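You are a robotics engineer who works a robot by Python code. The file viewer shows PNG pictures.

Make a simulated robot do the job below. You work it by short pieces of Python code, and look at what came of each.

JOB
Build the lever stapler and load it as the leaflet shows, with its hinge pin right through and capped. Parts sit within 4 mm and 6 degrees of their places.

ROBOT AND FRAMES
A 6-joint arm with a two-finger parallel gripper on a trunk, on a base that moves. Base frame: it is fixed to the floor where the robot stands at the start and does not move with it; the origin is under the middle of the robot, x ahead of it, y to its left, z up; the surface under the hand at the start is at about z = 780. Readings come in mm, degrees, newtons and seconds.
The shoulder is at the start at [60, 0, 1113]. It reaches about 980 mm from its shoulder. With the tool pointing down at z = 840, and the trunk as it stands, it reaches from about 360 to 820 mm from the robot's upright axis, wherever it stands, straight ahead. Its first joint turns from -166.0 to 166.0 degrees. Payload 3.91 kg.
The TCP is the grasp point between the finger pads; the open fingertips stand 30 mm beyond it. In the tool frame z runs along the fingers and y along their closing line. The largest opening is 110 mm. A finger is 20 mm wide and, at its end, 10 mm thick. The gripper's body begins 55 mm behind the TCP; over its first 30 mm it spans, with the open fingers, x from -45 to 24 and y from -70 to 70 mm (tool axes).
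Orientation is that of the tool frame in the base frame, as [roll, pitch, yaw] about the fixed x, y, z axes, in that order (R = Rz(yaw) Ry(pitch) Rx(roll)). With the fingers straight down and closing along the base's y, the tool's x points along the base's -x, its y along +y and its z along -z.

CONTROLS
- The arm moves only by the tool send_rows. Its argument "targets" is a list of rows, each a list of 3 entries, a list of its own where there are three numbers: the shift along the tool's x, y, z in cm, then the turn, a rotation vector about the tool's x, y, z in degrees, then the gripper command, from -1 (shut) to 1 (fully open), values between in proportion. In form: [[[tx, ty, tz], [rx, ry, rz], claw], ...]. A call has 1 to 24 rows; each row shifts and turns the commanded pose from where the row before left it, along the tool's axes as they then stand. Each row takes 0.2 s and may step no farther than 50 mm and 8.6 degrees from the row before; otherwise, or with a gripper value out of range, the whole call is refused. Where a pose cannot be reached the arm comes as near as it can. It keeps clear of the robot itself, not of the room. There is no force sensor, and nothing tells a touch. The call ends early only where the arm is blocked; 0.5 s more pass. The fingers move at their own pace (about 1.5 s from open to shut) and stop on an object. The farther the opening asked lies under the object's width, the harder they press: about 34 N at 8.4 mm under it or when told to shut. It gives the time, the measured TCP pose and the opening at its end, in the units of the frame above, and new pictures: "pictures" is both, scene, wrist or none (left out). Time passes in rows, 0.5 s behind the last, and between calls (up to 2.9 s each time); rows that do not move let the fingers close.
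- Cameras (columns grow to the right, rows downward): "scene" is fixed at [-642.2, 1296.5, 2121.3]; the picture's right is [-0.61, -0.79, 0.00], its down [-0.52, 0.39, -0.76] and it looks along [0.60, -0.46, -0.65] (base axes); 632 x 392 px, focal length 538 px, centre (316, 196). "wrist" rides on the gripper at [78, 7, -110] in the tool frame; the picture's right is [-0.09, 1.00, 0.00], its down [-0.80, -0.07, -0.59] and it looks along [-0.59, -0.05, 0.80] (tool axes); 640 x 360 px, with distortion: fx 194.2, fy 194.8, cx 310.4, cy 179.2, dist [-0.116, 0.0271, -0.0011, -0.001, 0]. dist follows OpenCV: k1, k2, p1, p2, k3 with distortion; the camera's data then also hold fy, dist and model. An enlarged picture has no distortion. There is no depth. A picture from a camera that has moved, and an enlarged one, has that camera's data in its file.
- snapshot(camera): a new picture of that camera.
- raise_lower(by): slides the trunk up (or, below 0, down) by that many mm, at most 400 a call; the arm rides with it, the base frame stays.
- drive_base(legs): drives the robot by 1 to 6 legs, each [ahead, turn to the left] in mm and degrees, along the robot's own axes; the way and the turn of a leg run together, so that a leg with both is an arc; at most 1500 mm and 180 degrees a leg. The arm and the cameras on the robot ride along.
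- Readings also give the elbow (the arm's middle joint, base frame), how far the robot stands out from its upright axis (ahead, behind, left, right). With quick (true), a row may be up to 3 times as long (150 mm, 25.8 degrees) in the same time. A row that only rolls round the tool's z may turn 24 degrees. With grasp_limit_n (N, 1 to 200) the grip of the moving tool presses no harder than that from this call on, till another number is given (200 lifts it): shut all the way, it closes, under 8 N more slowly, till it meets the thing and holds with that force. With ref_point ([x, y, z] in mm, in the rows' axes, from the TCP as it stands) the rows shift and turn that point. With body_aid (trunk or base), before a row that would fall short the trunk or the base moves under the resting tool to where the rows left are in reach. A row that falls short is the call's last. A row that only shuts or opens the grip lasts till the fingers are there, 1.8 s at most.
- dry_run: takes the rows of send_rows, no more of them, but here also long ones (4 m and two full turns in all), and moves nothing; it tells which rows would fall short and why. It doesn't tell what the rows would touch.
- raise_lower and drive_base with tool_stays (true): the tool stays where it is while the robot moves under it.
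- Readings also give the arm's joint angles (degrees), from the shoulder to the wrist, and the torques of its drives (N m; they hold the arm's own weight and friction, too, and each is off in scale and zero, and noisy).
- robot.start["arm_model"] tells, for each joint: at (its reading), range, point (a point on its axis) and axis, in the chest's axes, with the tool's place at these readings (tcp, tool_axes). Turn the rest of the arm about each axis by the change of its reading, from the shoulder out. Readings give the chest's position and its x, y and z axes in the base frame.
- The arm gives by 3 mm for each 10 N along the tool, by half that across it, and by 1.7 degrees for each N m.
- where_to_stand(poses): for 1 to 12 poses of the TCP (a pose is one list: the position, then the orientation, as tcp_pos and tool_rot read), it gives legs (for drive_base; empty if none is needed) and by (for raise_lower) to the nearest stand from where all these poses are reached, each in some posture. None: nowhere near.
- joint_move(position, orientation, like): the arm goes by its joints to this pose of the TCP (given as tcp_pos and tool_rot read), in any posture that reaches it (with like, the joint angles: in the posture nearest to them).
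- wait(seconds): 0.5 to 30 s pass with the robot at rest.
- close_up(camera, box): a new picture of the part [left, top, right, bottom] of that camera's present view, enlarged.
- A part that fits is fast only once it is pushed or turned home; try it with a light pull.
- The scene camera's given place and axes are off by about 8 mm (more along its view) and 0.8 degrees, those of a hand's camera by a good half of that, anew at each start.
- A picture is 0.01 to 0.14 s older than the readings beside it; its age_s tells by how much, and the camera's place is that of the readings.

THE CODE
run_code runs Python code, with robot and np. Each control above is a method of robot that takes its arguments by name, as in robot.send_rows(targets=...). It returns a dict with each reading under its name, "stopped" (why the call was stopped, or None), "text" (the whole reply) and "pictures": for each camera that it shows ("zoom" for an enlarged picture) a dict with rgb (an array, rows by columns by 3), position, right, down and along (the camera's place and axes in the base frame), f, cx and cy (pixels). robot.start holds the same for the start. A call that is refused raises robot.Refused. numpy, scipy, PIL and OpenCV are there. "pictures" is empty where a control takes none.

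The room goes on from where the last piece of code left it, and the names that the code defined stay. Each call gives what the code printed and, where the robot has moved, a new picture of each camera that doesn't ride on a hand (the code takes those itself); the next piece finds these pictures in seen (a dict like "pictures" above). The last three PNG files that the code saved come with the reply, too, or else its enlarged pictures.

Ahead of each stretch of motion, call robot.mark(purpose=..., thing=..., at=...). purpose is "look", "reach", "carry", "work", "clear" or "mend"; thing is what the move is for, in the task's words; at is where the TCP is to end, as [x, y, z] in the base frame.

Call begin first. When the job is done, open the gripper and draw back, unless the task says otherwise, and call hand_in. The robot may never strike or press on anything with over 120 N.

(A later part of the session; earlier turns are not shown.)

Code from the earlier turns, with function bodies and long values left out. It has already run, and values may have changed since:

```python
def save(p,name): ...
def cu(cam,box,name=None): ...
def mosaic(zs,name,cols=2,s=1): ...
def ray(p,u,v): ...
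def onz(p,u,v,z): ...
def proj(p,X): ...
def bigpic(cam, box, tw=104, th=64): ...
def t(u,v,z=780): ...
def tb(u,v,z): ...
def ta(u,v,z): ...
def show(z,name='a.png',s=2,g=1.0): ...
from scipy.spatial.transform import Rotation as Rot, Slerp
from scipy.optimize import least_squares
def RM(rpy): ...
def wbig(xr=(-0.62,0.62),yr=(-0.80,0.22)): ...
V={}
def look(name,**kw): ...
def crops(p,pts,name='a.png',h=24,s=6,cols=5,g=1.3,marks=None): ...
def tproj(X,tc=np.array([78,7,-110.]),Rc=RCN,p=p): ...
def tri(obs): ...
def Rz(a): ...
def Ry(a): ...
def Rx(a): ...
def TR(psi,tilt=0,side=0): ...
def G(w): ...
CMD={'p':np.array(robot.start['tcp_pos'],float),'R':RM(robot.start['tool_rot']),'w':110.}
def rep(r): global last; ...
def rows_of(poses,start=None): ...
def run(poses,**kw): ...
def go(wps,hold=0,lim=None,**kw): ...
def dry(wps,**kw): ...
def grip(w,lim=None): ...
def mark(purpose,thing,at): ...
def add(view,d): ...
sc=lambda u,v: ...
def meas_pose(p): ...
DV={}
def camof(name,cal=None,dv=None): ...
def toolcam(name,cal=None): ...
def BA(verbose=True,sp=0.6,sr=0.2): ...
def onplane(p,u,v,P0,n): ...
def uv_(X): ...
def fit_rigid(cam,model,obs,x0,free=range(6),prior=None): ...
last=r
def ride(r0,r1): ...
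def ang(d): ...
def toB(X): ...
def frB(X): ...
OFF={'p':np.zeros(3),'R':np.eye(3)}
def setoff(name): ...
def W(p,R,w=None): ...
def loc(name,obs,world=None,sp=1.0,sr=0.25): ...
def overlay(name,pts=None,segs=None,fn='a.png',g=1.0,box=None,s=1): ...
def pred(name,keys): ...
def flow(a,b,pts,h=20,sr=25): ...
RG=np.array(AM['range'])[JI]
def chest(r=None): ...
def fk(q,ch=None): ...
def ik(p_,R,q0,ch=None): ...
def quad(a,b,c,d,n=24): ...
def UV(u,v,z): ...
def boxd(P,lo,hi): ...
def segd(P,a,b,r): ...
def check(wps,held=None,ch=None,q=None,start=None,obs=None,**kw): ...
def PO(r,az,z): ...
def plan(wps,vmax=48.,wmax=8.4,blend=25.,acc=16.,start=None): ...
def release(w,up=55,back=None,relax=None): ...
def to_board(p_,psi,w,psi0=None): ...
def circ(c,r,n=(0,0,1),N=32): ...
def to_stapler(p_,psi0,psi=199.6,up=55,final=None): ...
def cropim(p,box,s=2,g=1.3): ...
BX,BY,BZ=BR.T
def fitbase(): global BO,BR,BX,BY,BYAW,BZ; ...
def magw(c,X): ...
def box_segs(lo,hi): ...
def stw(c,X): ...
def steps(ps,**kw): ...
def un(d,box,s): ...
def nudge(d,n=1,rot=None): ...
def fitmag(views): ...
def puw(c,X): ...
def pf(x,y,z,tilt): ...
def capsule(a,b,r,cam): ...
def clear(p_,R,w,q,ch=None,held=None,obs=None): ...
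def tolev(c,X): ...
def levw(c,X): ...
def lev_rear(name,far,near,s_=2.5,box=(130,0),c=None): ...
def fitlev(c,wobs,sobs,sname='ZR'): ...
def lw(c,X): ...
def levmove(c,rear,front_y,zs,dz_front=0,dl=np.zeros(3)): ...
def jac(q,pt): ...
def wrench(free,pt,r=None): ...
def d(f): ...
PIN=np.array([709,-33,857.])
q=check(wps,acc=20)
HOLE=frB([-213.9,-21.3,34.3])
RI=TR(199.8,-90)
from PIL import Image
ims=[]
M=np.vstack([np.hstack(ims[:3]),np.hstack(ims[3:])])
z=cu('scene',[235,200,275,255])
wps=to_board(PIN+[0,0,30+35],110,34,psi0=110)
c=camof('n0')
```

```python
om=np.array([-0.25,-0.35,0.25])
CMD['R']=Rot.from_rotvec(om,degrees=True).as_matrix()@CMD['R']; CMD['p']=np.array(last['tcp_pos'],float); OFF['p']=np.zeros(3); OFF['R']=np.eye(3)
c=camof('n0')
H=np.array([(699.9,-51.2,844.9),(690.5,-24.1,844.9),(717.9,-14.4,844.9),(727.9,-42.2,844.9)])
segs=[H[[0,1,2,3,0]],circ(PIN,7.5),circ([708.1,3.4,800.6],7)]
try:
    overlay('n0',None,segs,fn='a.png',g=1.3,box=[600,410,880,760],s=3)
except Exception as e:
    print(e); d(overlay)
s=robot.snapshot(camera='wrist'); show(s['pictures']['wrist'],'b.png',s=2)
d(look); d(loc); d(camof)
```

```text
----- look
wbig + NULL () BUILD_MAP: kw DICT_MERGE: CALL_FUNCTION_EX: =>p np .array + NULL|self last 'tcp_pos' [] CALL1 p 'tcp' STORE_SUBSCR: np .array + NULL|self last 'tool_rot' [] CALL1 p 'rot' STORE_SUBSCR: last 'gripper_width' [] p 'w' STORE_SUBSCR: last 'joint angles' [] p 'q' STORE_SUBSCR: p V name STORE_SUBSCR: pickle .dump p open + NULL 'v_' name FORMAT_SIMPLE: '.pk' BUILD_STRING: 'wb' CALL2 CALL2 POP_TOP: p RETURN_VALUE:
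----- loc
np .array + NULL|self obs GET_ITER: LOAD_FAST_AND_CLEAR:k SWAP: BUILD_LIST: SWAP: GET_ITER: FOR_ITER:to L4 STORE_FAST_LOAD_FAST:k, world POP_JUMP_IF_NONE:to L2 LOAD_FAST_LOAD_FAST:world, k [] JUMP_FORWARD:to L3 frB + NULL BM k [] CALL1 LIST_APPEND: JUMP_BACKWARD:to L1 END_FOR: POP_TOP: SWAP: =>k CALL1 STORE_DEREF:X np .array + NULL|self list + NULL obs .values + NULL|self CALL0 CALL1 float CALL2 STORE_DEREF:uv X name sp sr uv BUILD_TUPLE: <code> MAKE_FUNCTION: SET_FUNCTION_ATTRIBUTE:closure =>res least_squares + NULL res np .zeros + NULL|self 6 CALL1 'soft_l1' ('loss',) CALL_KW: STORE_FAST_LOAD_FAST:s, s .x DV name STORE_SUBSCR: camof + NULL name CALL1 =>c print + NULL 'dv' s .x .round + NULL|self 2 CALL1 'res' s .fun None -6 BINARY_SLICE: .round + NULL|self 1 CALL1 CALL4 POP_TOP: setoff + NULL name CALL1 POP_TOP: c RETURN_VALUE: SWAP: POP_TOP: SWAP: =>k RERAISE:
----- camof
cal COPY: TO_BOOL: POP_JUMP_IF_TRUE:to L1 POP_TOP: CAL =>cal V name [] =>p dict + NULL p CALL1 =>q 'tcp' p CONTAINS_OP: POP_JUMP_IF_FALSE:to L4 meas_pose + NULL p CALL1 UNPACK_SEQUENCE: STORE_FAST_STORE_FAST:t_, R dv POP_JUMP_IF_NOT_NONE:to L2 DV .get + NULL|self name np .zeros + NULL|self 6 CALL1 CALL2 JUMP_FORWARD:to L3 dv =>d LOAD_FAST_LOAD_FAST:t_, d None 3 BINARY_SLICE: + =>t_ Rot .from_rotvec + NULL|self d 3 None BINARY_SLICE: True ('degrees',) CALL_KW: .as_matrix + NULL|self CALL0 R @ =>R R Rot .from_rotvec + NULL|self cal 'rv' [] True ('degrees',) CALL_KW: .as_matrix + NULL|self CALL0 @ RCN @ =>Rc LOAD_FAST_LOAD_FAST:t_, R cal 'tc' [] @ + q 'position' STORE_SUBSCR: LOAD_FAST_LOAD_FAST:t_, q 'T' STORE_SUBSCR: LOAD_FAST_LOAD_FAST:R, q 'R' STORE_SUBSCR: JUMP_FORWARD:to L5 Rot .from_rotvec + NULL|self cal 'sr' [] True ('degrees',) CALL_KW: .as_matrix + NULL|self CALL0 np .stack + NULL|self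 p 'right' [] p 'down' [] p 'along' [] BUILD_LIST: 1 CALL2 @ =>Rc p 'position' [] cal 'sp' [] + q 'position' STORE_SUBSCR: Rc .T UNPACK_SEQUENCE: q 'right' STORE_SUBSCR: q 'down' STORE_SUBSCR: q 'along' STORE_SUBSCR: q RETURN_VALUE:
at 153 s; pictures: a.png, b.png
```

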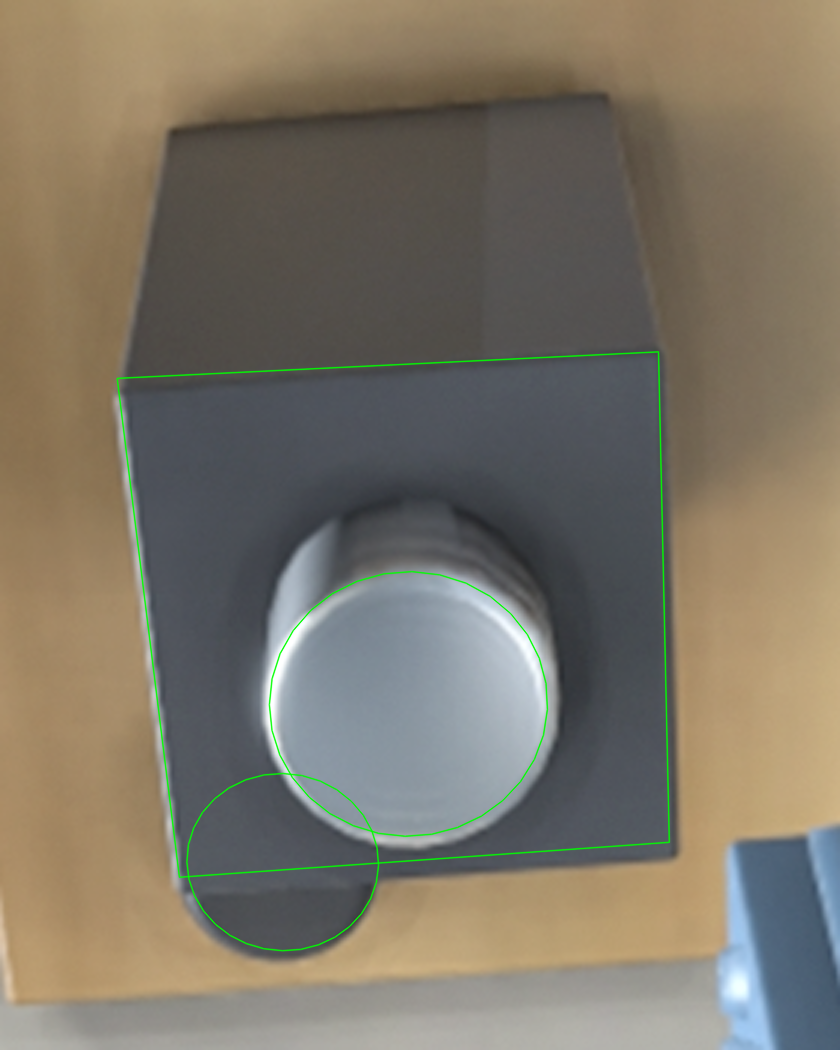

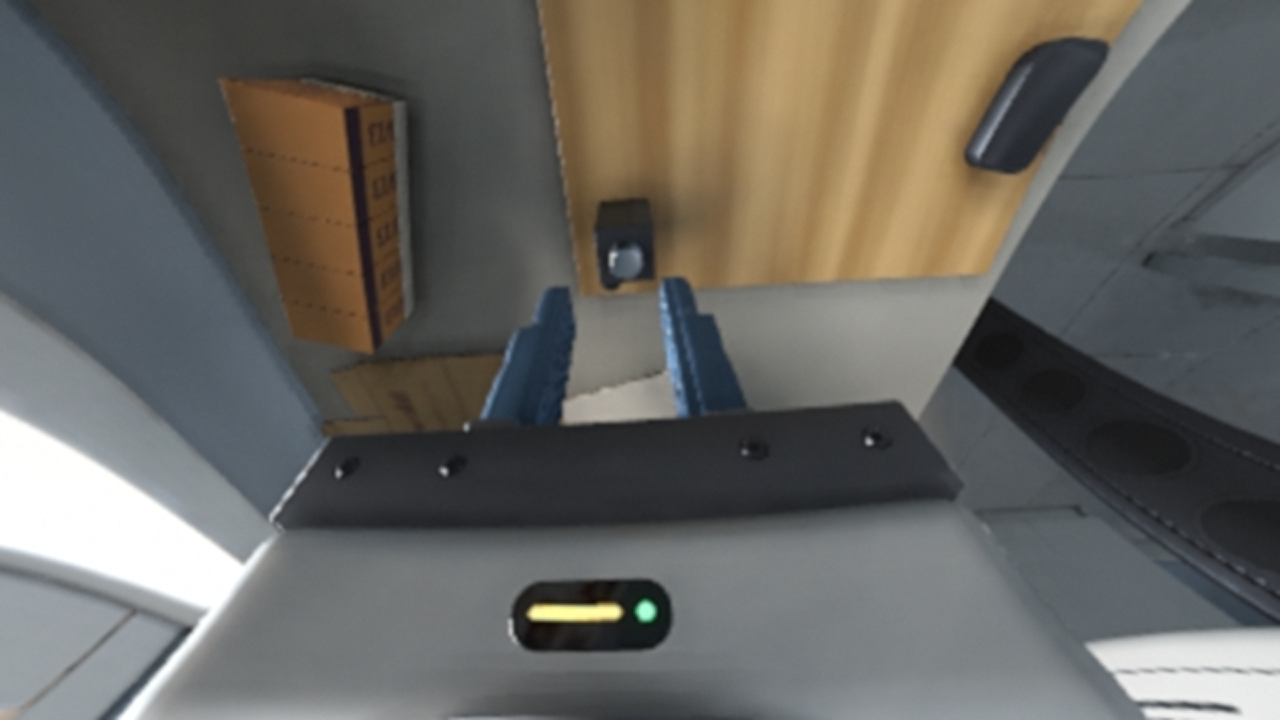

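```python
import copy
zp=cu('wrist',[470,5,570,100]); zp['tcp']=np.array(last['tcp_pos']); zp['rot']=np.array(last['tool_rot']); zp['w']=last['gripper_width']
print({k:(v if k!='rgb' else v.shape) for k,v in zp.items()})
print({k:(v if k!='rgb' else v.shape) for k,v in V['n0'].items()})
V['padz']=zp
show(zp,'b.png',s=2,g=1.4)
d(wbig)
c=camof('n0')
o=un({'a':(117,392),'b':(660,365),'c':(677,857),'d':(182,893),'h':(411,709)},(600,410),3)
for k,v in o.items(): print(k,onz(c,v[0],v[1],844.9 if k!='h' else 856.4).round(1))
print(c['T'])
```

```text
{'position': array([ 732.4, -106.8, 1039. ]), 'right': array([-1. , -0.3, -0. ]), 'down': array([-0.2,  0.8,  0.6]), 'along': array([-0.1,  0.6, -0.8]), 'f': 627.9, 'cx': -442.8, 'cy': 638.1, 'age_s': 0.108, 'rgb': (358, 640, 3), 'tcp': array([712.2, -32.1, 928.6]), 'rot': array([-179.7,   -0.3,  -69.8]), 'w': 33.5}
{'position': array([ 732.4, -106.8, 1039. ]), 'right': array([-1. , -0.3, -0. ]), 'down': array([-0.2,  0.8,  0.6]), 'along': array([-0.1,  0.6, -0.8]), 'rgb': (1183, 1438, 3), 'f': 1160.0, 'cx': 719.2, 'cy': 928.0, 'tcp': array([712.2, -32.1, 928.6]), 'rot': array([-179.7,   -0.3,  -69.8]), 'w': 33.5, 'q': [101.0, 59.8, 0.0, 71.8, 0.0, 47.9, -135.8]}
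----- wbig
int + NULL xr 1 [] xr 0 [] - FB * CALL1 =>W int + NULL yr 1 [] yr 0 [] - FB * CALL1 =>H xr 0 [] UNARY_NEGATIVE: FB * STORE_FAST_LOAD_FAST:cx, yr 0 [] UNARY_NEGATIVE: FB * =>cy np .zeros + NULL|self LOAD_FAST_LOAD_FAST:H, W 3 BUILD_TUPLE: np .float32 CALL2 =>acc np .zeros + NULL|self LOAD_FAST_LOAD_FAST:H, W BUILD_TUPLE: np .float32 CALL2 =>wt int + NULL np .ceil + NULL|self xr 1 [] xr 0 [] - 0.47 / CALL1 CALL1 =>nx int + NULL np .ceil + NULL|self yr 1 [] yr 0 [] - 0.26 / CALL1 CALL1 =>ny range + NULL ny CALL1 GET_ITER: EXTENDED_ARG: FOR_ITER:to L4 =>j range + NULL nx CALL1 GET_ITER: EXTENDED_ARG: FOR_ITER:to L3 =>i xr 0 [] i 0.5 + xr 1 [] xr 0 [] - * nx / + STORE_FAST_LOAD_FAST:x, yr 0 [] j 0.5 + yr 1 [] yr 0 [] - * ny / + =>y cv2 .projectPoints + NULL|self np .array + NULL|self LOAD_FAST_LOAD_FAST:x, y 1.0 BUILD_LIST: BUILD_LIST: CALL1 np .zeros + NULL|self 3 CALL1 np .zeros + NULL|self 3 CALL1 K0 D0 CALL5 0 [] .ravel + NULL|self CALL0 =>uv int + NULL np .clip + NULL|self uv 0 [] 48 - 0 544 CALL3 CALL1 =>l int + NULL np .clip + NULL|self uv 1 [] 27 - 0 306 CALL3 CALL1 =>t_ cu + NULL 'wrist' l t_ l 96 + t_ 54 + BUILD_LIST: CALL2 =>z FB z 'f' [] / =>k np .array + NULL|self k 0 cx k z 'cx' [] * - k 1 - 0.5 * 0 * + BUILD_LIST: 0 k cy k z 'cy' [] * - BUILD_LIST: BUILD_LIST: CALL1 =>M z 'rgb' [] .shape None 2 BINARY_SLICE: UNPACK_SEQUENCE: =>h =>w_ np .minimum .outer + NULL|self np .minimum + NULL|self np .arange + NULL|self h CALL1 np .arange + NULL|self h CALL1 None None -1 BUILD_SLICE: [] CALL2 np .minimum + NULL|self np .arange + NULL|self w_ CALL1 np .arange + NULL|self w_ CALL1 None None -1 BUILD_SLICE: [] CALL2 CALL2 .astype + NULL|self np .float32 CALL1 .clip + NULL|self 0 15 CALL2 =>m cv2 .warpAffine + NULL|self m M LOAD_FAST_LOAD_FAST:W, H BUILD_TUPLE: CALL3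 =>mm acc cv2 .warpAffine + NULL|self z 'rgb' [] M LOAD_FAST_LOAD_FAST:W, H BUILD_TUPLE: cv2 .INTER_CUBIC cv2 .BORDER_REPLICATE ('flags', 'borderMode') CALL_KW: mm (Ellipsis, None) [] * += STORE_FAST_LOAD_FAST:acc, wt mm += =>wt EXTENDED_ARG: JUMP_BACKWARD:to L2 END_FOR: POP_TOP: EXTENDED_ARG: JUMP_BACKWARD:to L1 END_FOR: POP_TOP: acc np .maximum + NULL|self wt 1e-06 CALL2 (Ellipsis, None) [] / .clip + NULL|self 0 255 CALL2 .astype + NULL|self np .uint8 CALL1 =>out ('position', 'right', 'down', 'along') GET_ITER: LOAD_FAST_AND_CLEAR:k SWAP: BUILD_MAP: SWAP: GET_ITER: FOR_ITER:to L6 =>k k LOAD_FAST_CHECK:z k [] MAP_ADD: JUMP_BACKWARD:to L5 END_FOR: POP_TOP: =>p =>k p .update + NULL|self out FB LOAD_FAST_LOAD_FAST:cx, cy ('rgb', 'f', 'cx', 'cy') CALL_KW: POP_TOP: p RETURN_VALUE: SWAP: POP_TOP: SWAP: =>k RERAISE:
a [727.7 -41.5 844.9]
b [699.6 -50.5 844.9]
c [689.7 -23.3 844.9]
d [717.5 -13.4 844.9]
h [708.7 -32.7 856.4]
[712.3 -31.9 928.5]
at 153 s; pictures: b.png
```

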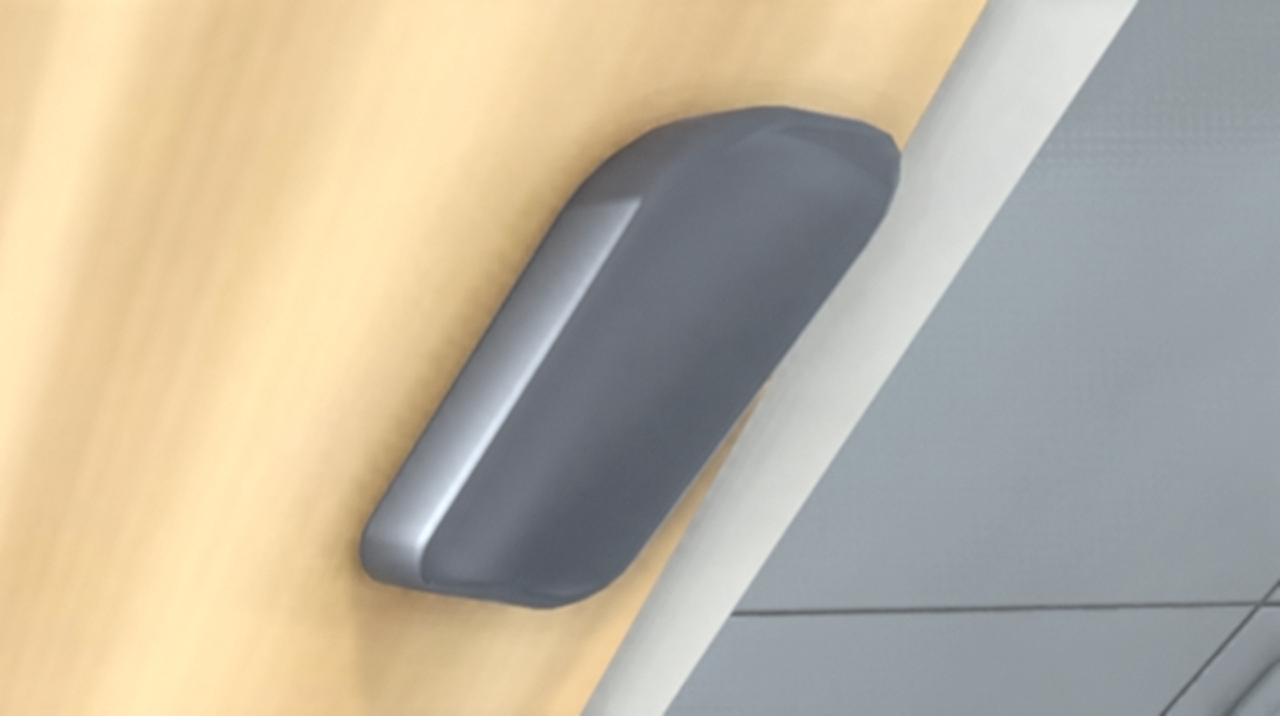

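```python
PIN=np.array([708.7,-32.6,857.])
r=go([(np.array([708.7,-32.6,900]),TR(110),28),(np.array([708.7,-32.6,877.6]),TR(110),28)],acc=12)
look('n1',xr=(-0.35,0.35),yr=(-0.5,0.2))
c=camof('n1')
H=np.array([(727.7,-41.5,844.9),(699.6,-50.5,844.9),(689.7,-23.3,844.9),(717.5,-13.4,844.9)])
segs=[H[[0,1,2,3,0]],circ(PIN-[0,0,.6],8)]
overlay('n1',None,segs,fn='a.png',g=1.3,s=1.5)
print(c['T'],toolcam('n1')['position'])
```

```text
t 153.7 tcp [706.5, -32.6, 877.0] d [-2.2  0.  -0.6] rot [-180.0, 0.1, -69.8] drot [0.1 0.  0.2] w 27.8 stop None
   q [101.3, 64.6, 0.0, 71.2, 0.1, 44.4, -136.2] tq [0.13, -25.55, -0.99, -5.92, -0.11, -0.03, -0.14] chest [97.1, 199.0, 1182.0]
[707.1 -32.1 876.6] [  74.2    7.9 -106.7]
at 154 s; pictures: scene, a.png
```

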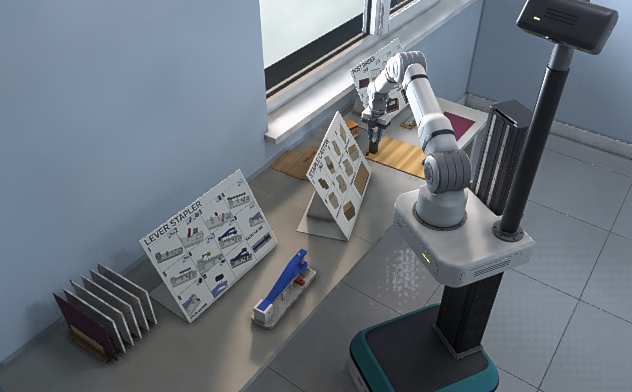

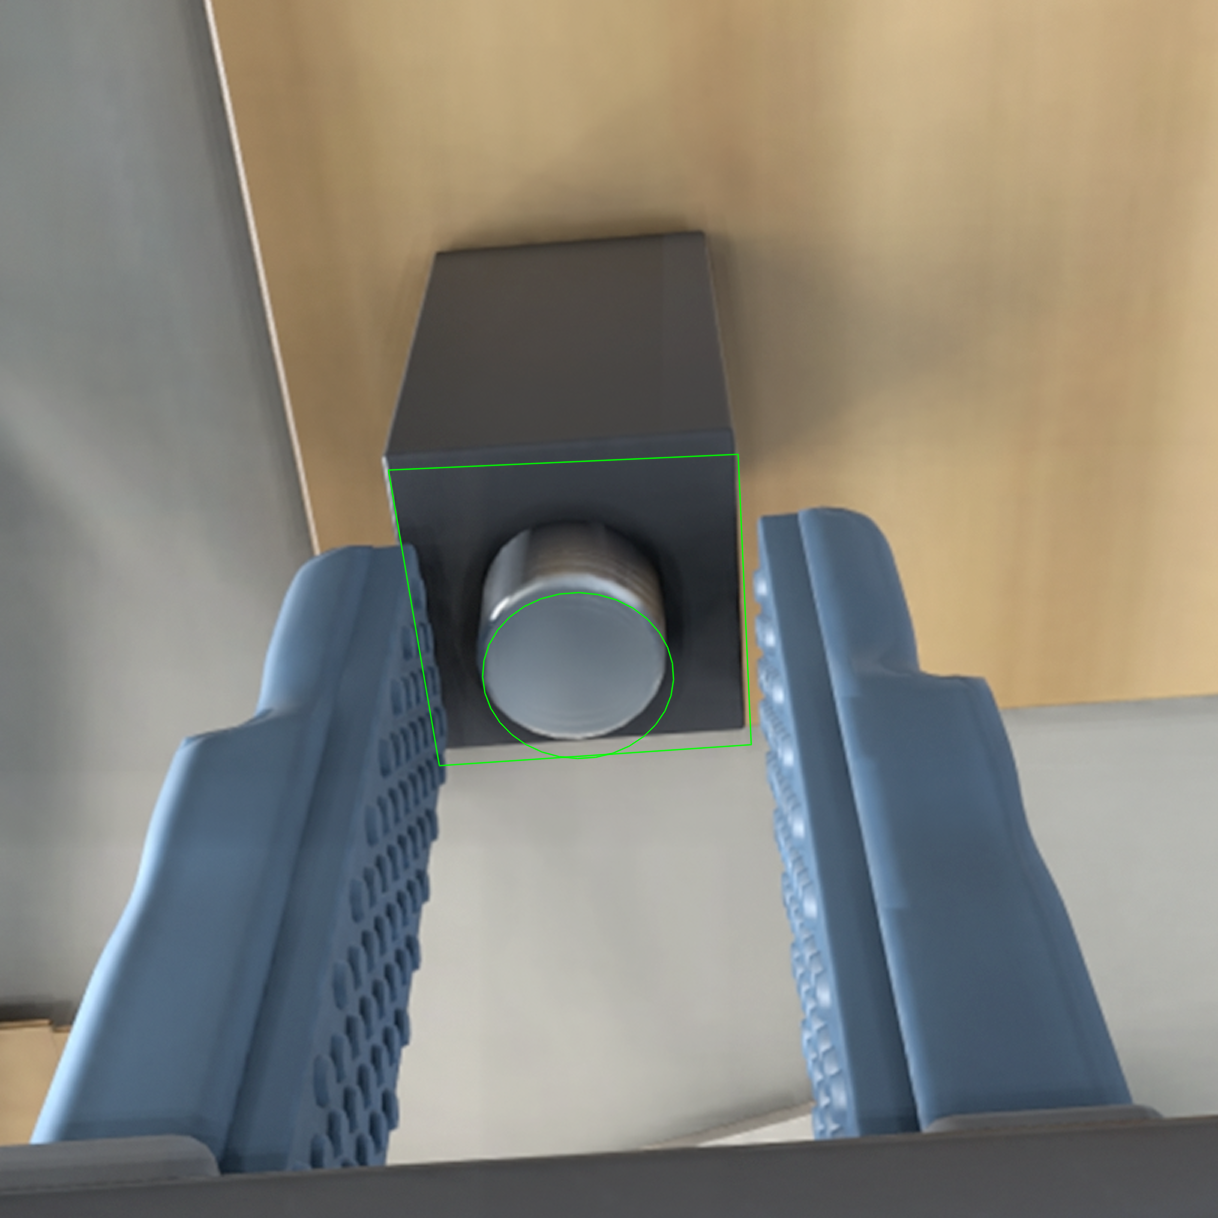

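```python
o0=un({'a':(117,390),'b':(660,364),'c':(677,857),'d':(182,893),'a0':(168,131),'b0':(609,95),'h':(411,709)},(600,410),3)
o1=un({'a':(384,457),'b':(733,429),'c':(744,727),'a0':(437,253),'b0':(705,232),'h':(573,656)},(0,0),1.5)
def hm(x):
    cx,cy,yaw,s,zt,zh,hx,hy=x[:8]
    R=Rz(yaw); P={}
    for k,(i,j) in dict(a=(1,-1),b=(-1,-1),c=(-1,1),d=(1,1)).items():
        P[k]=np.array([cx,cy,zt])+R@np.array([i*s/2,j*s/2,0]); P[k+'0']=np.array([*P[k][:2],789.2])
    P['h']=np.array([cx+hx,cy+hy,zh]); return P
def res(x):
    P=hm(x); r=[]
    for n,o,dv in [('n0',o0,x[8:14]),('n1',o1,x[14:20])]:
        c=camof(n,dv=dv)
        for k,v in o.items(): r+=list(proj(c,P[k])[0]-v)
        r+=list(dv[:3]/0.7)+list(dv[3:]/0.2)
    r+=[x[6]/0.3,x[7]/0.3]
    return np.array(r)
s=least_squares(res,np.r_[708.7,-32.6,19,29,844.9,856,0,0,np.zeros(12)])
print(s.x.round(2),s.fun.round(1))
DV['n0']=s.x[8:14];DV['n1']=s.x[14:20]
c=camof('n1'); P=hm(s.x)
print('head in tool',c['R'].T@(P['h']-c['T']),'holder top in tool',(c['R'].T@(np.array([*s.x[:2],s.x[4]])-c['T'])), c['T'])
H=np.array([P[k] for k in 'abcda'])
overlay('n1',None,[H,circ(P['h'],8)],fn='a.png',g=1.3,s=1.5)
```

```text
[709.  -32.6  19.5  29.5 844.3 854.5  -0.1   0.    0.3  -0.5  -0.5   0.1  -0.    0.1  -0.3   0.5   0.7   0.   -0.1  -0.1] [ 0.9  2.3  0.5 -2.9 -0.8  0.2 -1.2 -0.3  0.6  0.3 -0.2  0.5  0.  -0.2  0.5 -0.8 -0.8  0.6 -0.1  0.4  0.4 -0.7 -0.1  0.4  0.3  0.7 -0.2  0.1 -0.4 -0.4 -0.1
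  0.1 -0.5  0.8  0.9  0.  -0.3 -0.4 -0.3  0. ]
head in tool [ 1.7 -1.8 22.7] holder top in tool [ 1.8 -1.8 32.9] [706.7 -31.6 877.2]
at 154 s; pictures: a.png
```

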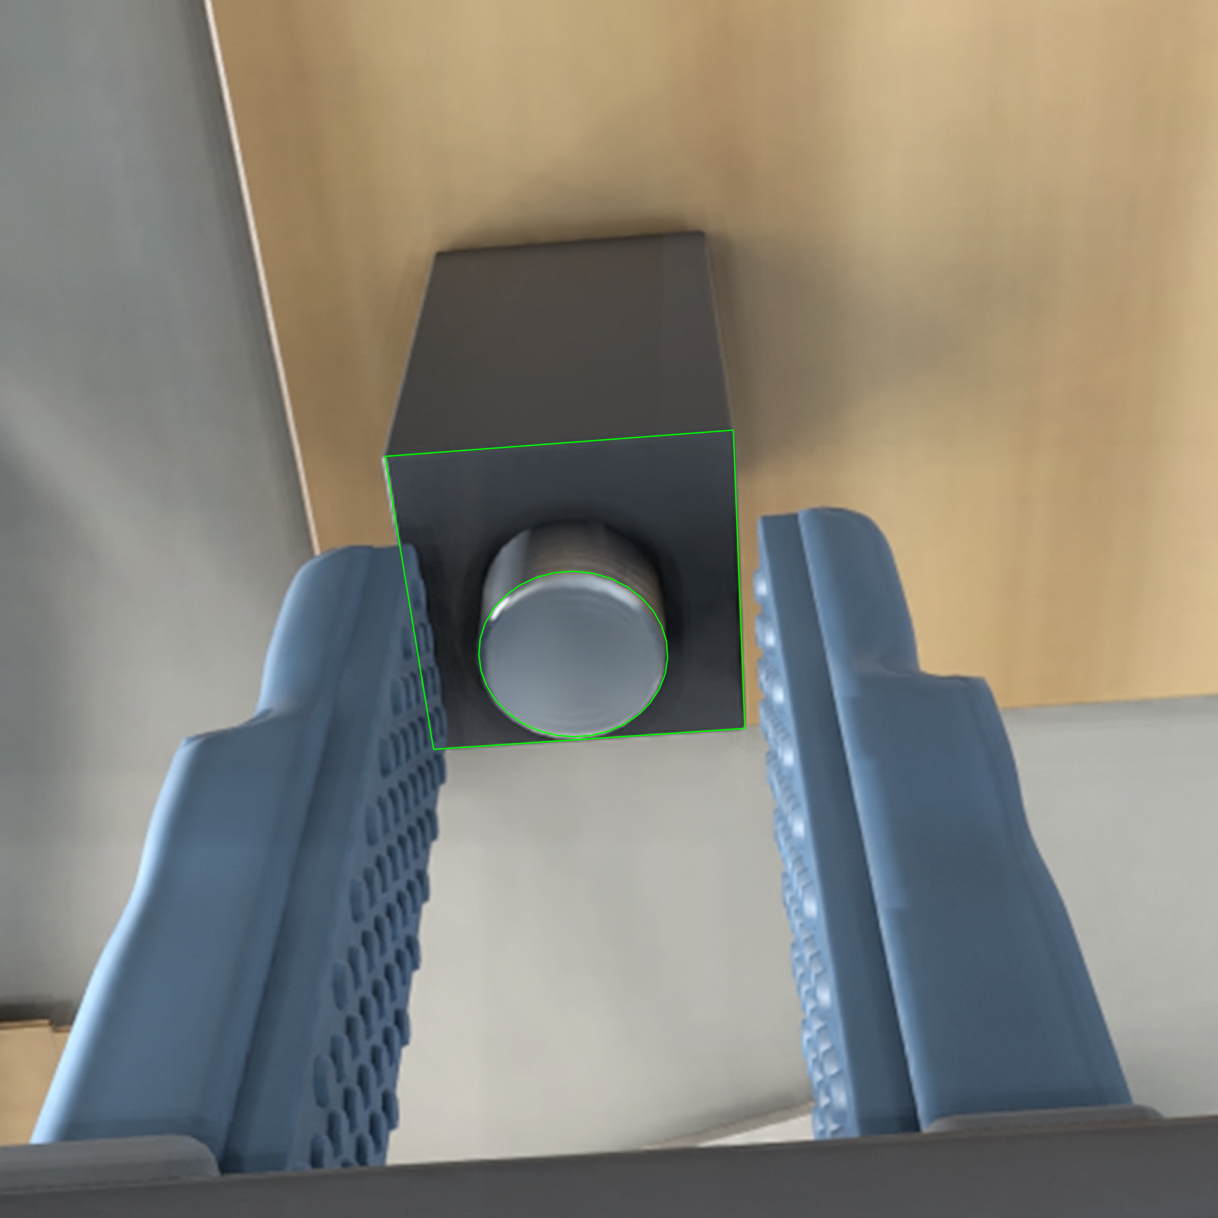

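```python
dd=c['R']@np.array([1.7,-1.8,1.0])
p=CMD['p']+dd
r=run([(p,CMD['R'],24),(p,CMD['R'],0)])
look('n2',xr=(-0.35,0.35),yr=(-0.5,0.2))
c=camof('n2'); print(c['T'])
overlay('n2',None,[H,circ(P['h'],8)],fn='a.png',g=1.3,s=1.5)
```

```text
t 154.4 tcp [709.5, -35.1, 875.2] d [-1.5 -1.5 -1.4] rot [-180.0, 0.1, -69.8] drot [0.1 0.  0.2] w 14.4 stop None
   q [101.3, 65.0, 0.0, 70.3, 0.1, 44.7, -136.2] tq [0.23, -25.16, -0.74, -6.51, -0.02, -0.06, -0.17] chest [97.0, 199.0, 1182.0]
[709.7 -34.2 875.4]
at 154 s; pictures: scene, a.png
```

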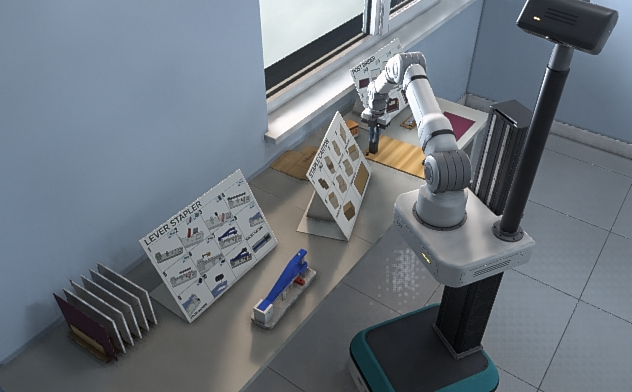

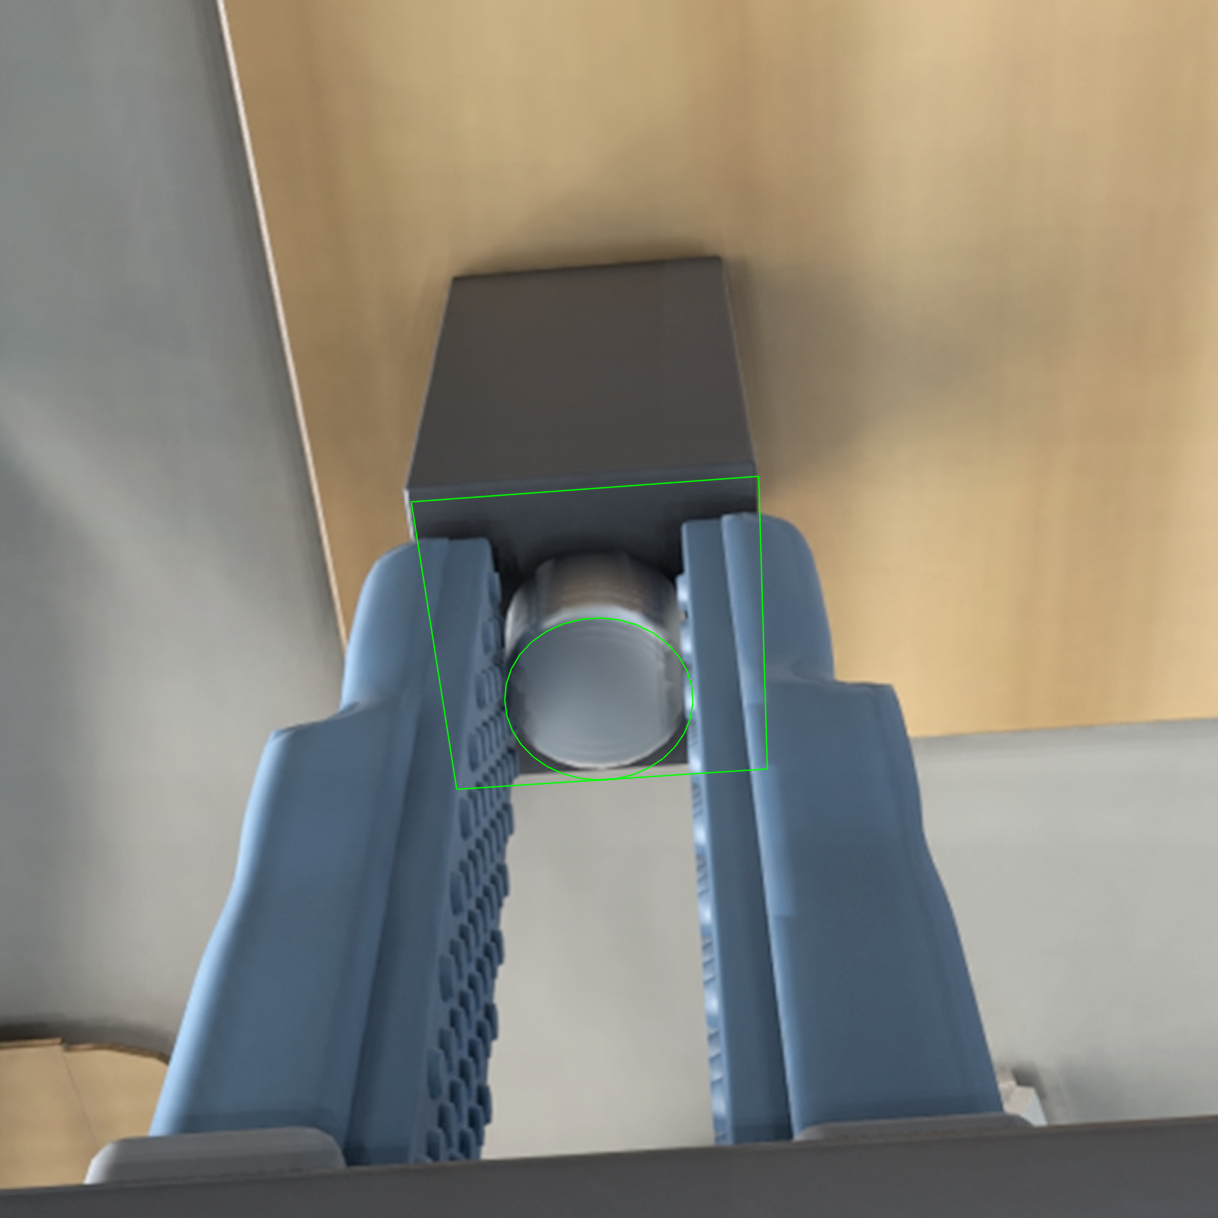

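```python
RI=TR(199.8,-90); HOLE=frB([-213.9,-21.3,34.3])
mark('carry','hinge pin',HOLE-BY*32)
p=CMD['p']
r=run([(p+[0,0,z],CMD['R'],0) for z in (4,14,30,50,66,76)])
look('n3',xr=(-0.35,0.35),yr=(-0.6,0.2))
V['ZN']=cu('scene',[356,112,396,162])
show(V['n3'],'a.png',s=1.5,g=1.3); show(V['ZN'],'b.png',s=2,g=1.3)
```

```text
t 156.0 tcp [709.6, -34.6, 951.4] d [-1.4 -1.  -1.2] rot [-180.0, 0.1, -69.8] drot [0.1 0.  0.2] w 14.4 stop None
   q [101.3, 57.8, 0.0, 72.0, 0.1, 50.3, -136.2] tq [0.63, -24.76, -0.82, -6.99, -0.07, 0.14, -0.2] chest [97.1, 199.0, 1182.0]
at 156 s; pictures: scene, a.png, b.png
```

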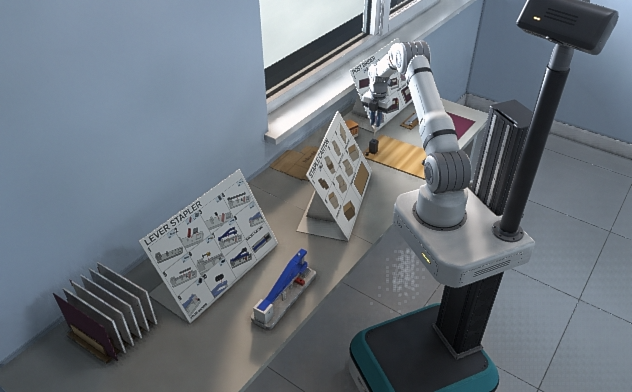

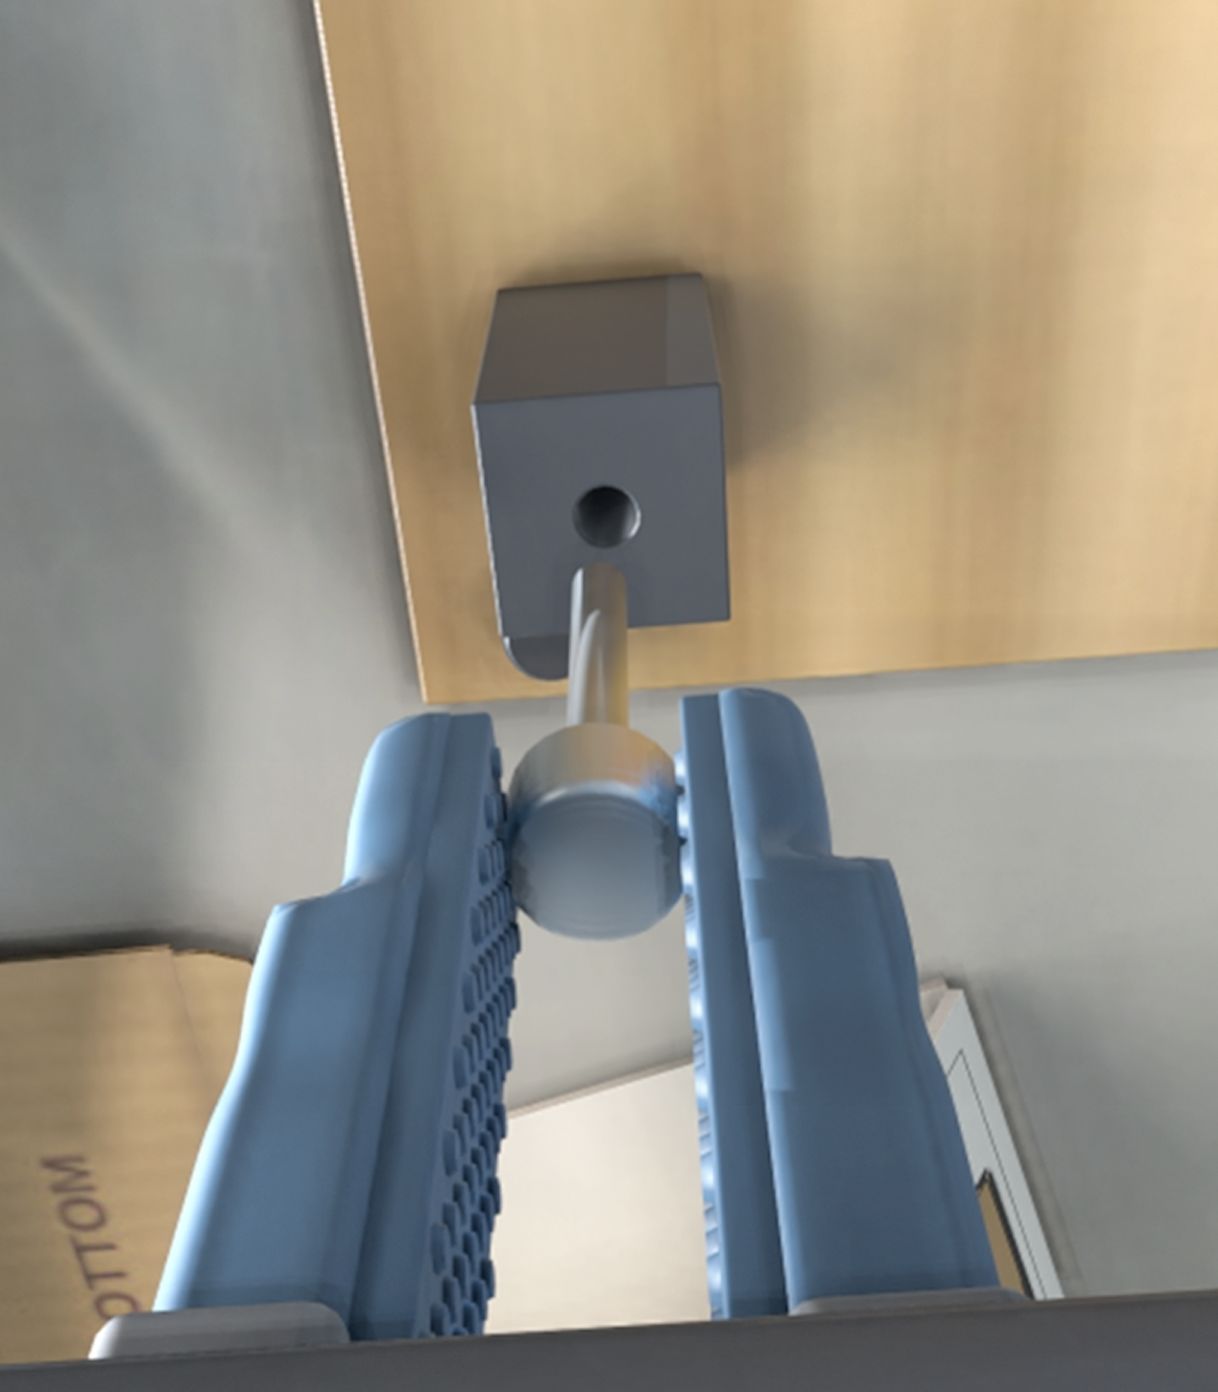

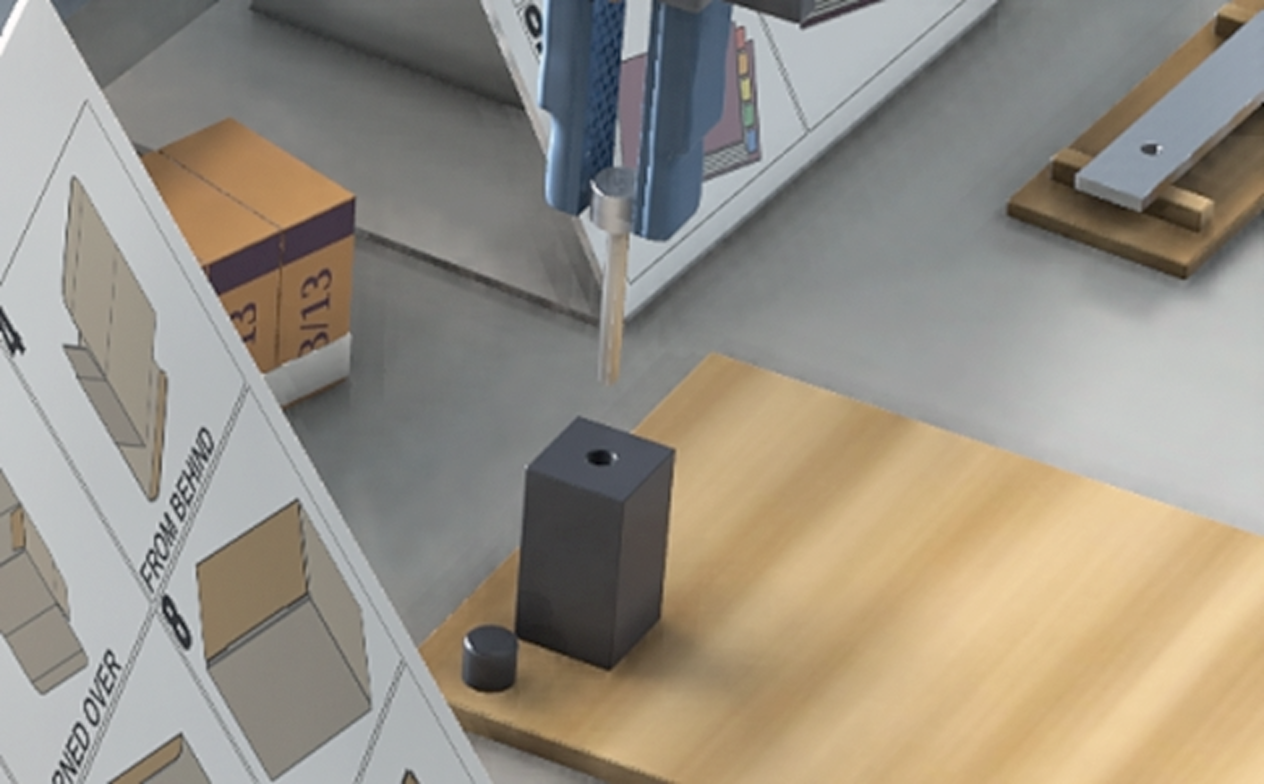

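```python
V['ZN2']=cu('scene',[365,118,387,146])
show(V['ZN2'],'b.png',s=2,g=1.0)
tc=toolcam('n3')
def pinsegs(p0,ax,L=52,hl=11,r=3,rh=8):
    ax=np.array(ax,float);ax/=np.linalg.norm(ax); p0=np.array(p0,float)
    return [circ(p0-ax*hl,rh,ax),circ(p0,rh,ax),circ(p0+ax*L,r,ax),circ(p0,r,ax)]
def ov(cam,segs,box,s,fn='a.png',g=1.3,pts=None):
    from PIL import ImageDraw
    im=Image.fromarray(cam['rgb']).crop(tuple(box)).resize((int((box[2]-box[0])*s),int((box[3]-box[1])*s)),Image.BICUBIC)
    im=Image.fromarray(np.clip(255*(np.array(im)/255.)**(1/g),0,255).astype(np.uint8))
    dr=ImageDraw.Draw(im)
    for sg in segs or []:
        uv=(proj(cam,np.array(sg))-np.array(box[:2]))*s
        dr.line([tuple(x) for x in uv],fill=(0,255,0),width=1)
    for p_ in pts or []:
        u,v=(proj(cam,np.array(p_))[0]-np.array(box[:2]))*s
        dr.line([(u-5,v),(u+5,v)],fill=(255,0,0)); dr.line([(u,v-5),(u,v+5)],fill=(255,0,0))
    if fn: im.save(fn)
    return np.array(im)
ov(tc,pinsegs([0.3,-0.2,32],[0,0,1]),[310,300,490,650],3.5)
print(V['ZN2']['f'])
```

```text
7539.1
at 156 s; pictures: b.png, a.png
```

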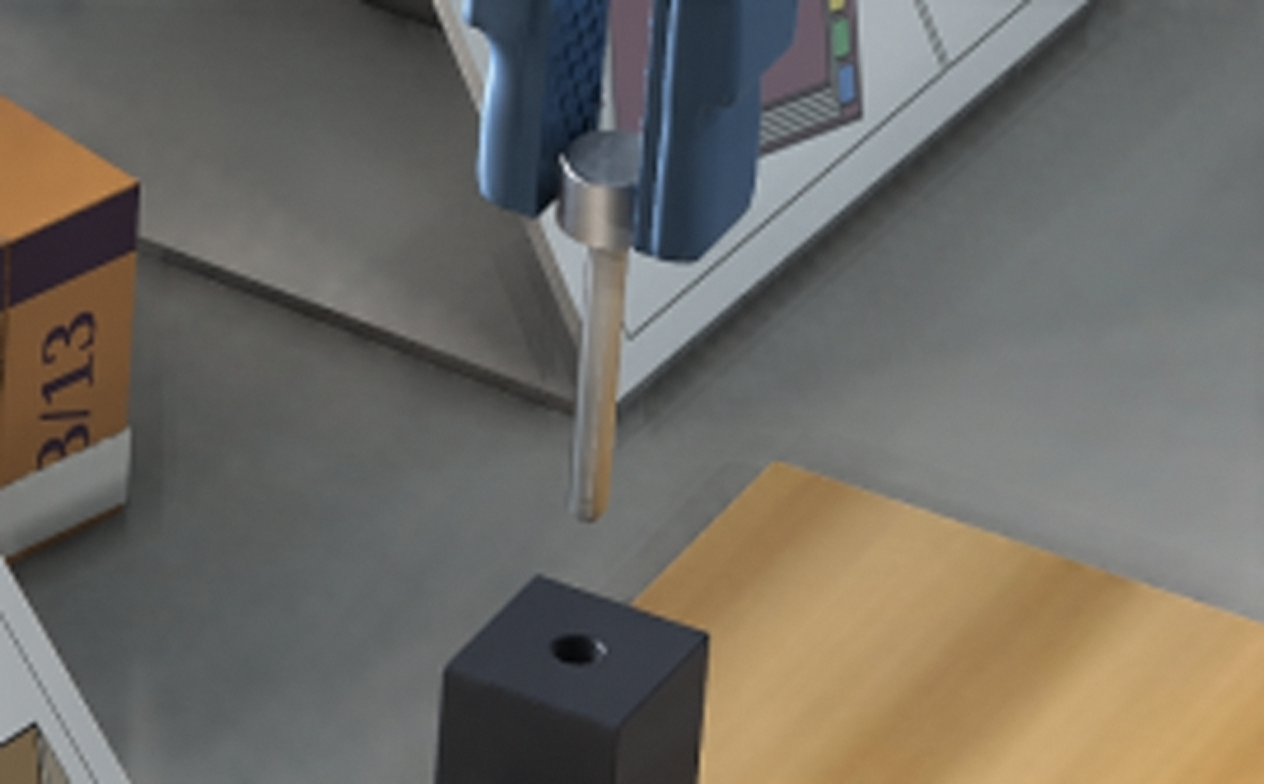

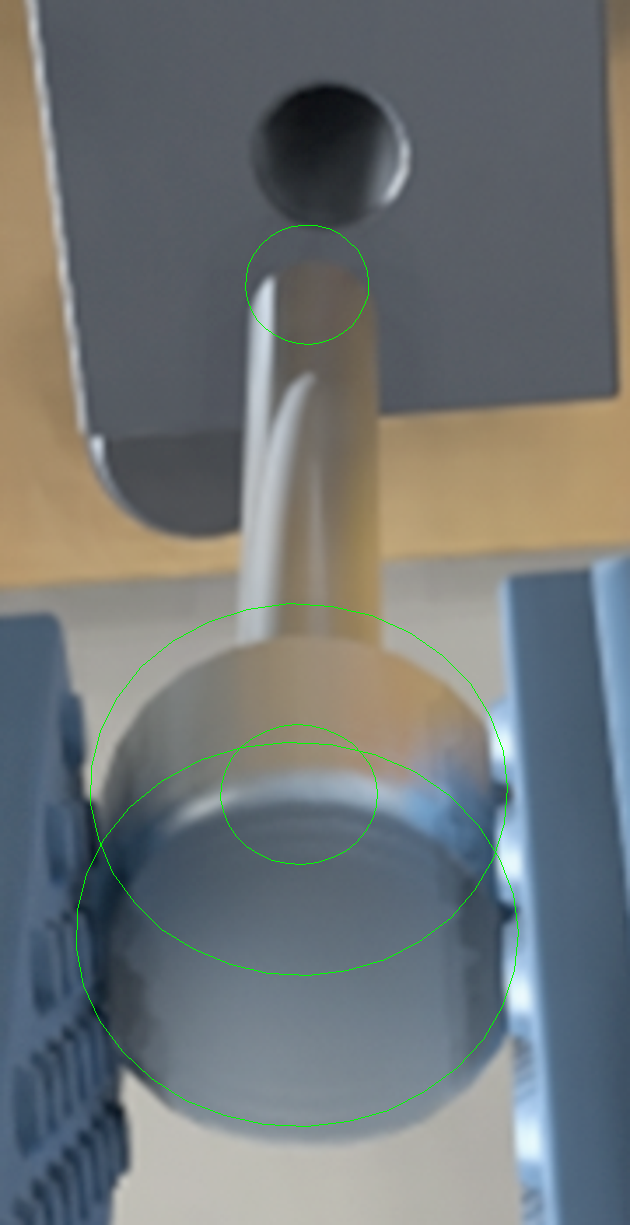

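```python
cs=camof('ZN2'); cw=camof('n3')
Pm=hm(s.x); Pm['hole']=np.array([s.x[0],s.x[1],s.x[4]])
# scene: holder corners; far=a? match by projection
for k in ['a','b','c','d','hole']: print(k,proj(cs,Pm[k])[0]*2)
o3=un({'a':(473,405),'b':(720,383),'c':(730,619),'d':(500,636),'a0':(498,291),'b0':(700,273),'hole':(607,516)},(0,0),1.5)
cw=loc('n3',o3,world=Pm,sp=0.7,sr=0.2); OFF['p']=np.zeros(3); OFF['R']=np.eye(3)
print(cw['T'])
for X in [[0,0,21],[0,0,32],[0,0,84]]: print(proj(cs,cw['T']+cw['R']@np.array(X))[0]*2)
show(V['ZN2'],'b.png',s=1)
```

```text
a [535.9 577.5]
b [709.3 636.7]
c [616.7 730.9]
d [442.4 670.7]
hole [576.  653.7]
dv [-0.1  0.9 -0.1  0.1  0.  -0.1] res [ 0.3 -0.4 -0.1  1.  -0.5  0.   1.3 -0.  -0.4 -0.3  0.3  0.3 -0.6 -0.2]
off [-0.8 -0.2 -1.6] [0.1 0.  0.1]
[710.2 -33.8 951. ]
[614.7 162.5]
[609.6 226.2]
[586.1 521.8]
at 156 s; pictures: b.png
```

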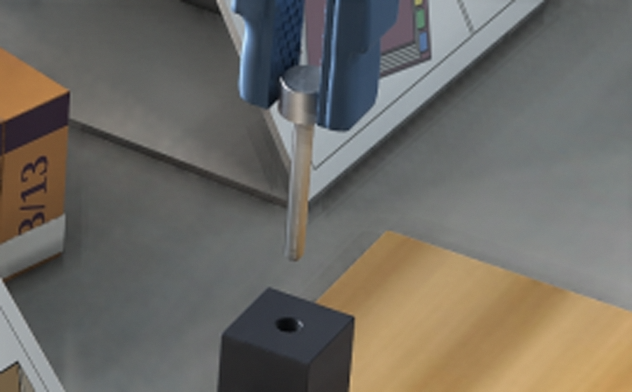

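```python
from scipy.spatial.transform import Slerp
PT=np.array([-0.6,0.1,83.0])
held=np.array([[0,0,z] for z in (40,55,70,83)],float)
R0=TR(110); sl=Slerp([0,1],Rot.from_matrix([R0,RI]))
f=lambda t:sl([t]).as_matrix()[0]
pre=HOLE-RI@PT-BY*14
print(pre, np.degrees(Rot.from_matrix(RI@R0.T).magnitude()))
d(clear)
wps=[(np.array([600,70,1010.]),f(0.08),0),(np.array([455,280,1035.]),f(0.25),0),(np.array([320,490,1020.]),f(0.5),0),(pre-BY*35-BX*-60+[0,0,70],f(0.92),0),(pre-BY*18+[0,0,6],RI,0),(pre,RI,0)]
q=check(wps,held=held,acc=20)
dry(wps,acc=20)
show(V['ZN2'],'b.png',s=1)
```

```text
[154.  777.  832.7] 119.88459720212666
----- clear
BUILD_MAP: =>out fk + NULL LOAD_FAST_LOAD_FAST:q, ch CALL2 2 [] STORE_FAST_LOAD_FAST:J, ch COPY: TO_BOOL: POP_JUMP_IF_TRUE:to L1 POP_TOP: chest + NULL CALL0 UNPACK_SEQUENCE: STORE_FAST_STORE_FAST:o, A obs COPY: TO_BOOL: POP_JUMP_IF_TRUE:to L2 POP_TOP: OB .items + NULL|self CALL0 GET_ITER: EXTENDED_ARG: FOR_ITER:to L7 UNPACK_SEQUENCE: STORE_FAST_STORE_FAST:nm, P LOAD_FAST_LOAD_FAST:P, p_ - R @ =>L_ min + NULL boxd + NULL L_ -10 w 2 / -55 BUILD_LIST: 10 w 2 / 17 + 30 BUILD_LIST: CALL3 boxd + NULL L_ -10 w UNARY_NEGATIVE: 2 / 17 - -55 BUILD_LIST: 10 w UNARY_NEGATIVE: 2 / 30 BUILD_LIST: CALL3 CALL2 min + NULL boxd + NULL L_ BUILD_LIST: (-26, -58, -115) LIST_EXTEND: BUILD_LIST: (26, 58, -55) LIST_EXTEND: CALL3 boxd + NULL L_ BUILD_LIST: (-47, -20, -115) LIST_EXTEND: BUILD_LIST: (-20, 20, -55) LIST_EXTEND: CALL3 CALL2 boxd + NULL L_ BUILD_LIST: (30, -15, -150) LIST_EXTEND: BUILD_LIST: (112, 30, -92) LIST_EXTEND: CALL3 min + NULL segd + NULL L_ np .array + NULL|self BUILD_LIST: (0, 0, -140.0) LIST_EXTEND: CALL1 np .array + NULL|self BUILD_LIST: (0, 0, -205.0) LIST_EXTEND: CALL1 42 CALL4 segd + NULL L_ np .array + NULL|self BUILD_LIST: (0, 0, -205.0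) LIST_EXTEND: CALL1 np .array + NULL|self BUILD_LIST: (0, 0, -206.0) LIST_EXTEND: CALL1 52 CALL4 CALL2 segd + NULL LOAD_FAST_LOAD_FAST:P, J 4 [] J 3 [] 42 CALL4 segd + NULL LOAD_FAST_LOAD_FAST:P, J 3 [] J 2 [] 58 CALL4 segd + NULL LOAD_FAST_LOAD_FAST:P, J 2 [] J 1 [] 62 CALL4 boxd + NULL LOAD_FAST_LOAD_FAST:P, o - A @ BUILD_LIST: (-180, -150, -275) LIST_EXTEND: BUILD_LIST: (130, 215, -160) LIST_EXTEND: CALL3 ('fing', 'body', 'cam', 'wrist', 'fore', 'fore2', 'upper', 'chest') BUILD_CONST_KEY_MAP: =>d held POP_JUMP_IF_NONE:to L4 boxd + NULL L_ BUILD_LIST: held LIST_EXTEND: CALL_INTRINSIC_1:INTRINSIC_LIST_TO_TUPLE CALL_FUNCTION_EX: d 'held' STORE_SUBSCR: d .items + NULL|self CALL0 GET_ITER: FOR_ITER:to L6 UNPACK_SEQUENCE: =>k =>v v LOAD_FAST_LOAD_FAST:out, nm '-' + k + STORE_SUBSCR: JUMP_BACKWARD:to L5 END_FOR: POP_TOP: EXTENDED_ARG: JUMP_BACKWARD:to L3 END_FOR: POP_TOP: out RETURN_VALUE:
Traceback (most recent call last):
  File "code127", line 10, in <module>
    q=check(wps,held=held,acc=20)
  File "code26", line 41, in check
    for k,v in clear(p_,R,w,q,ch,held,obs).items():
               ~~~~~^^^^^^^^^^^^^^^^^^^^^^
  File "code88", line 16, in clear
    if held is not None: d['held']=boxd(L_,*held)
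                                   ~~~~^^^^^^^^^^
TypeError: boxd() takes 3 positional arguments but 5 were given
at 156 s; pictures: none, as the robot has not moved
```

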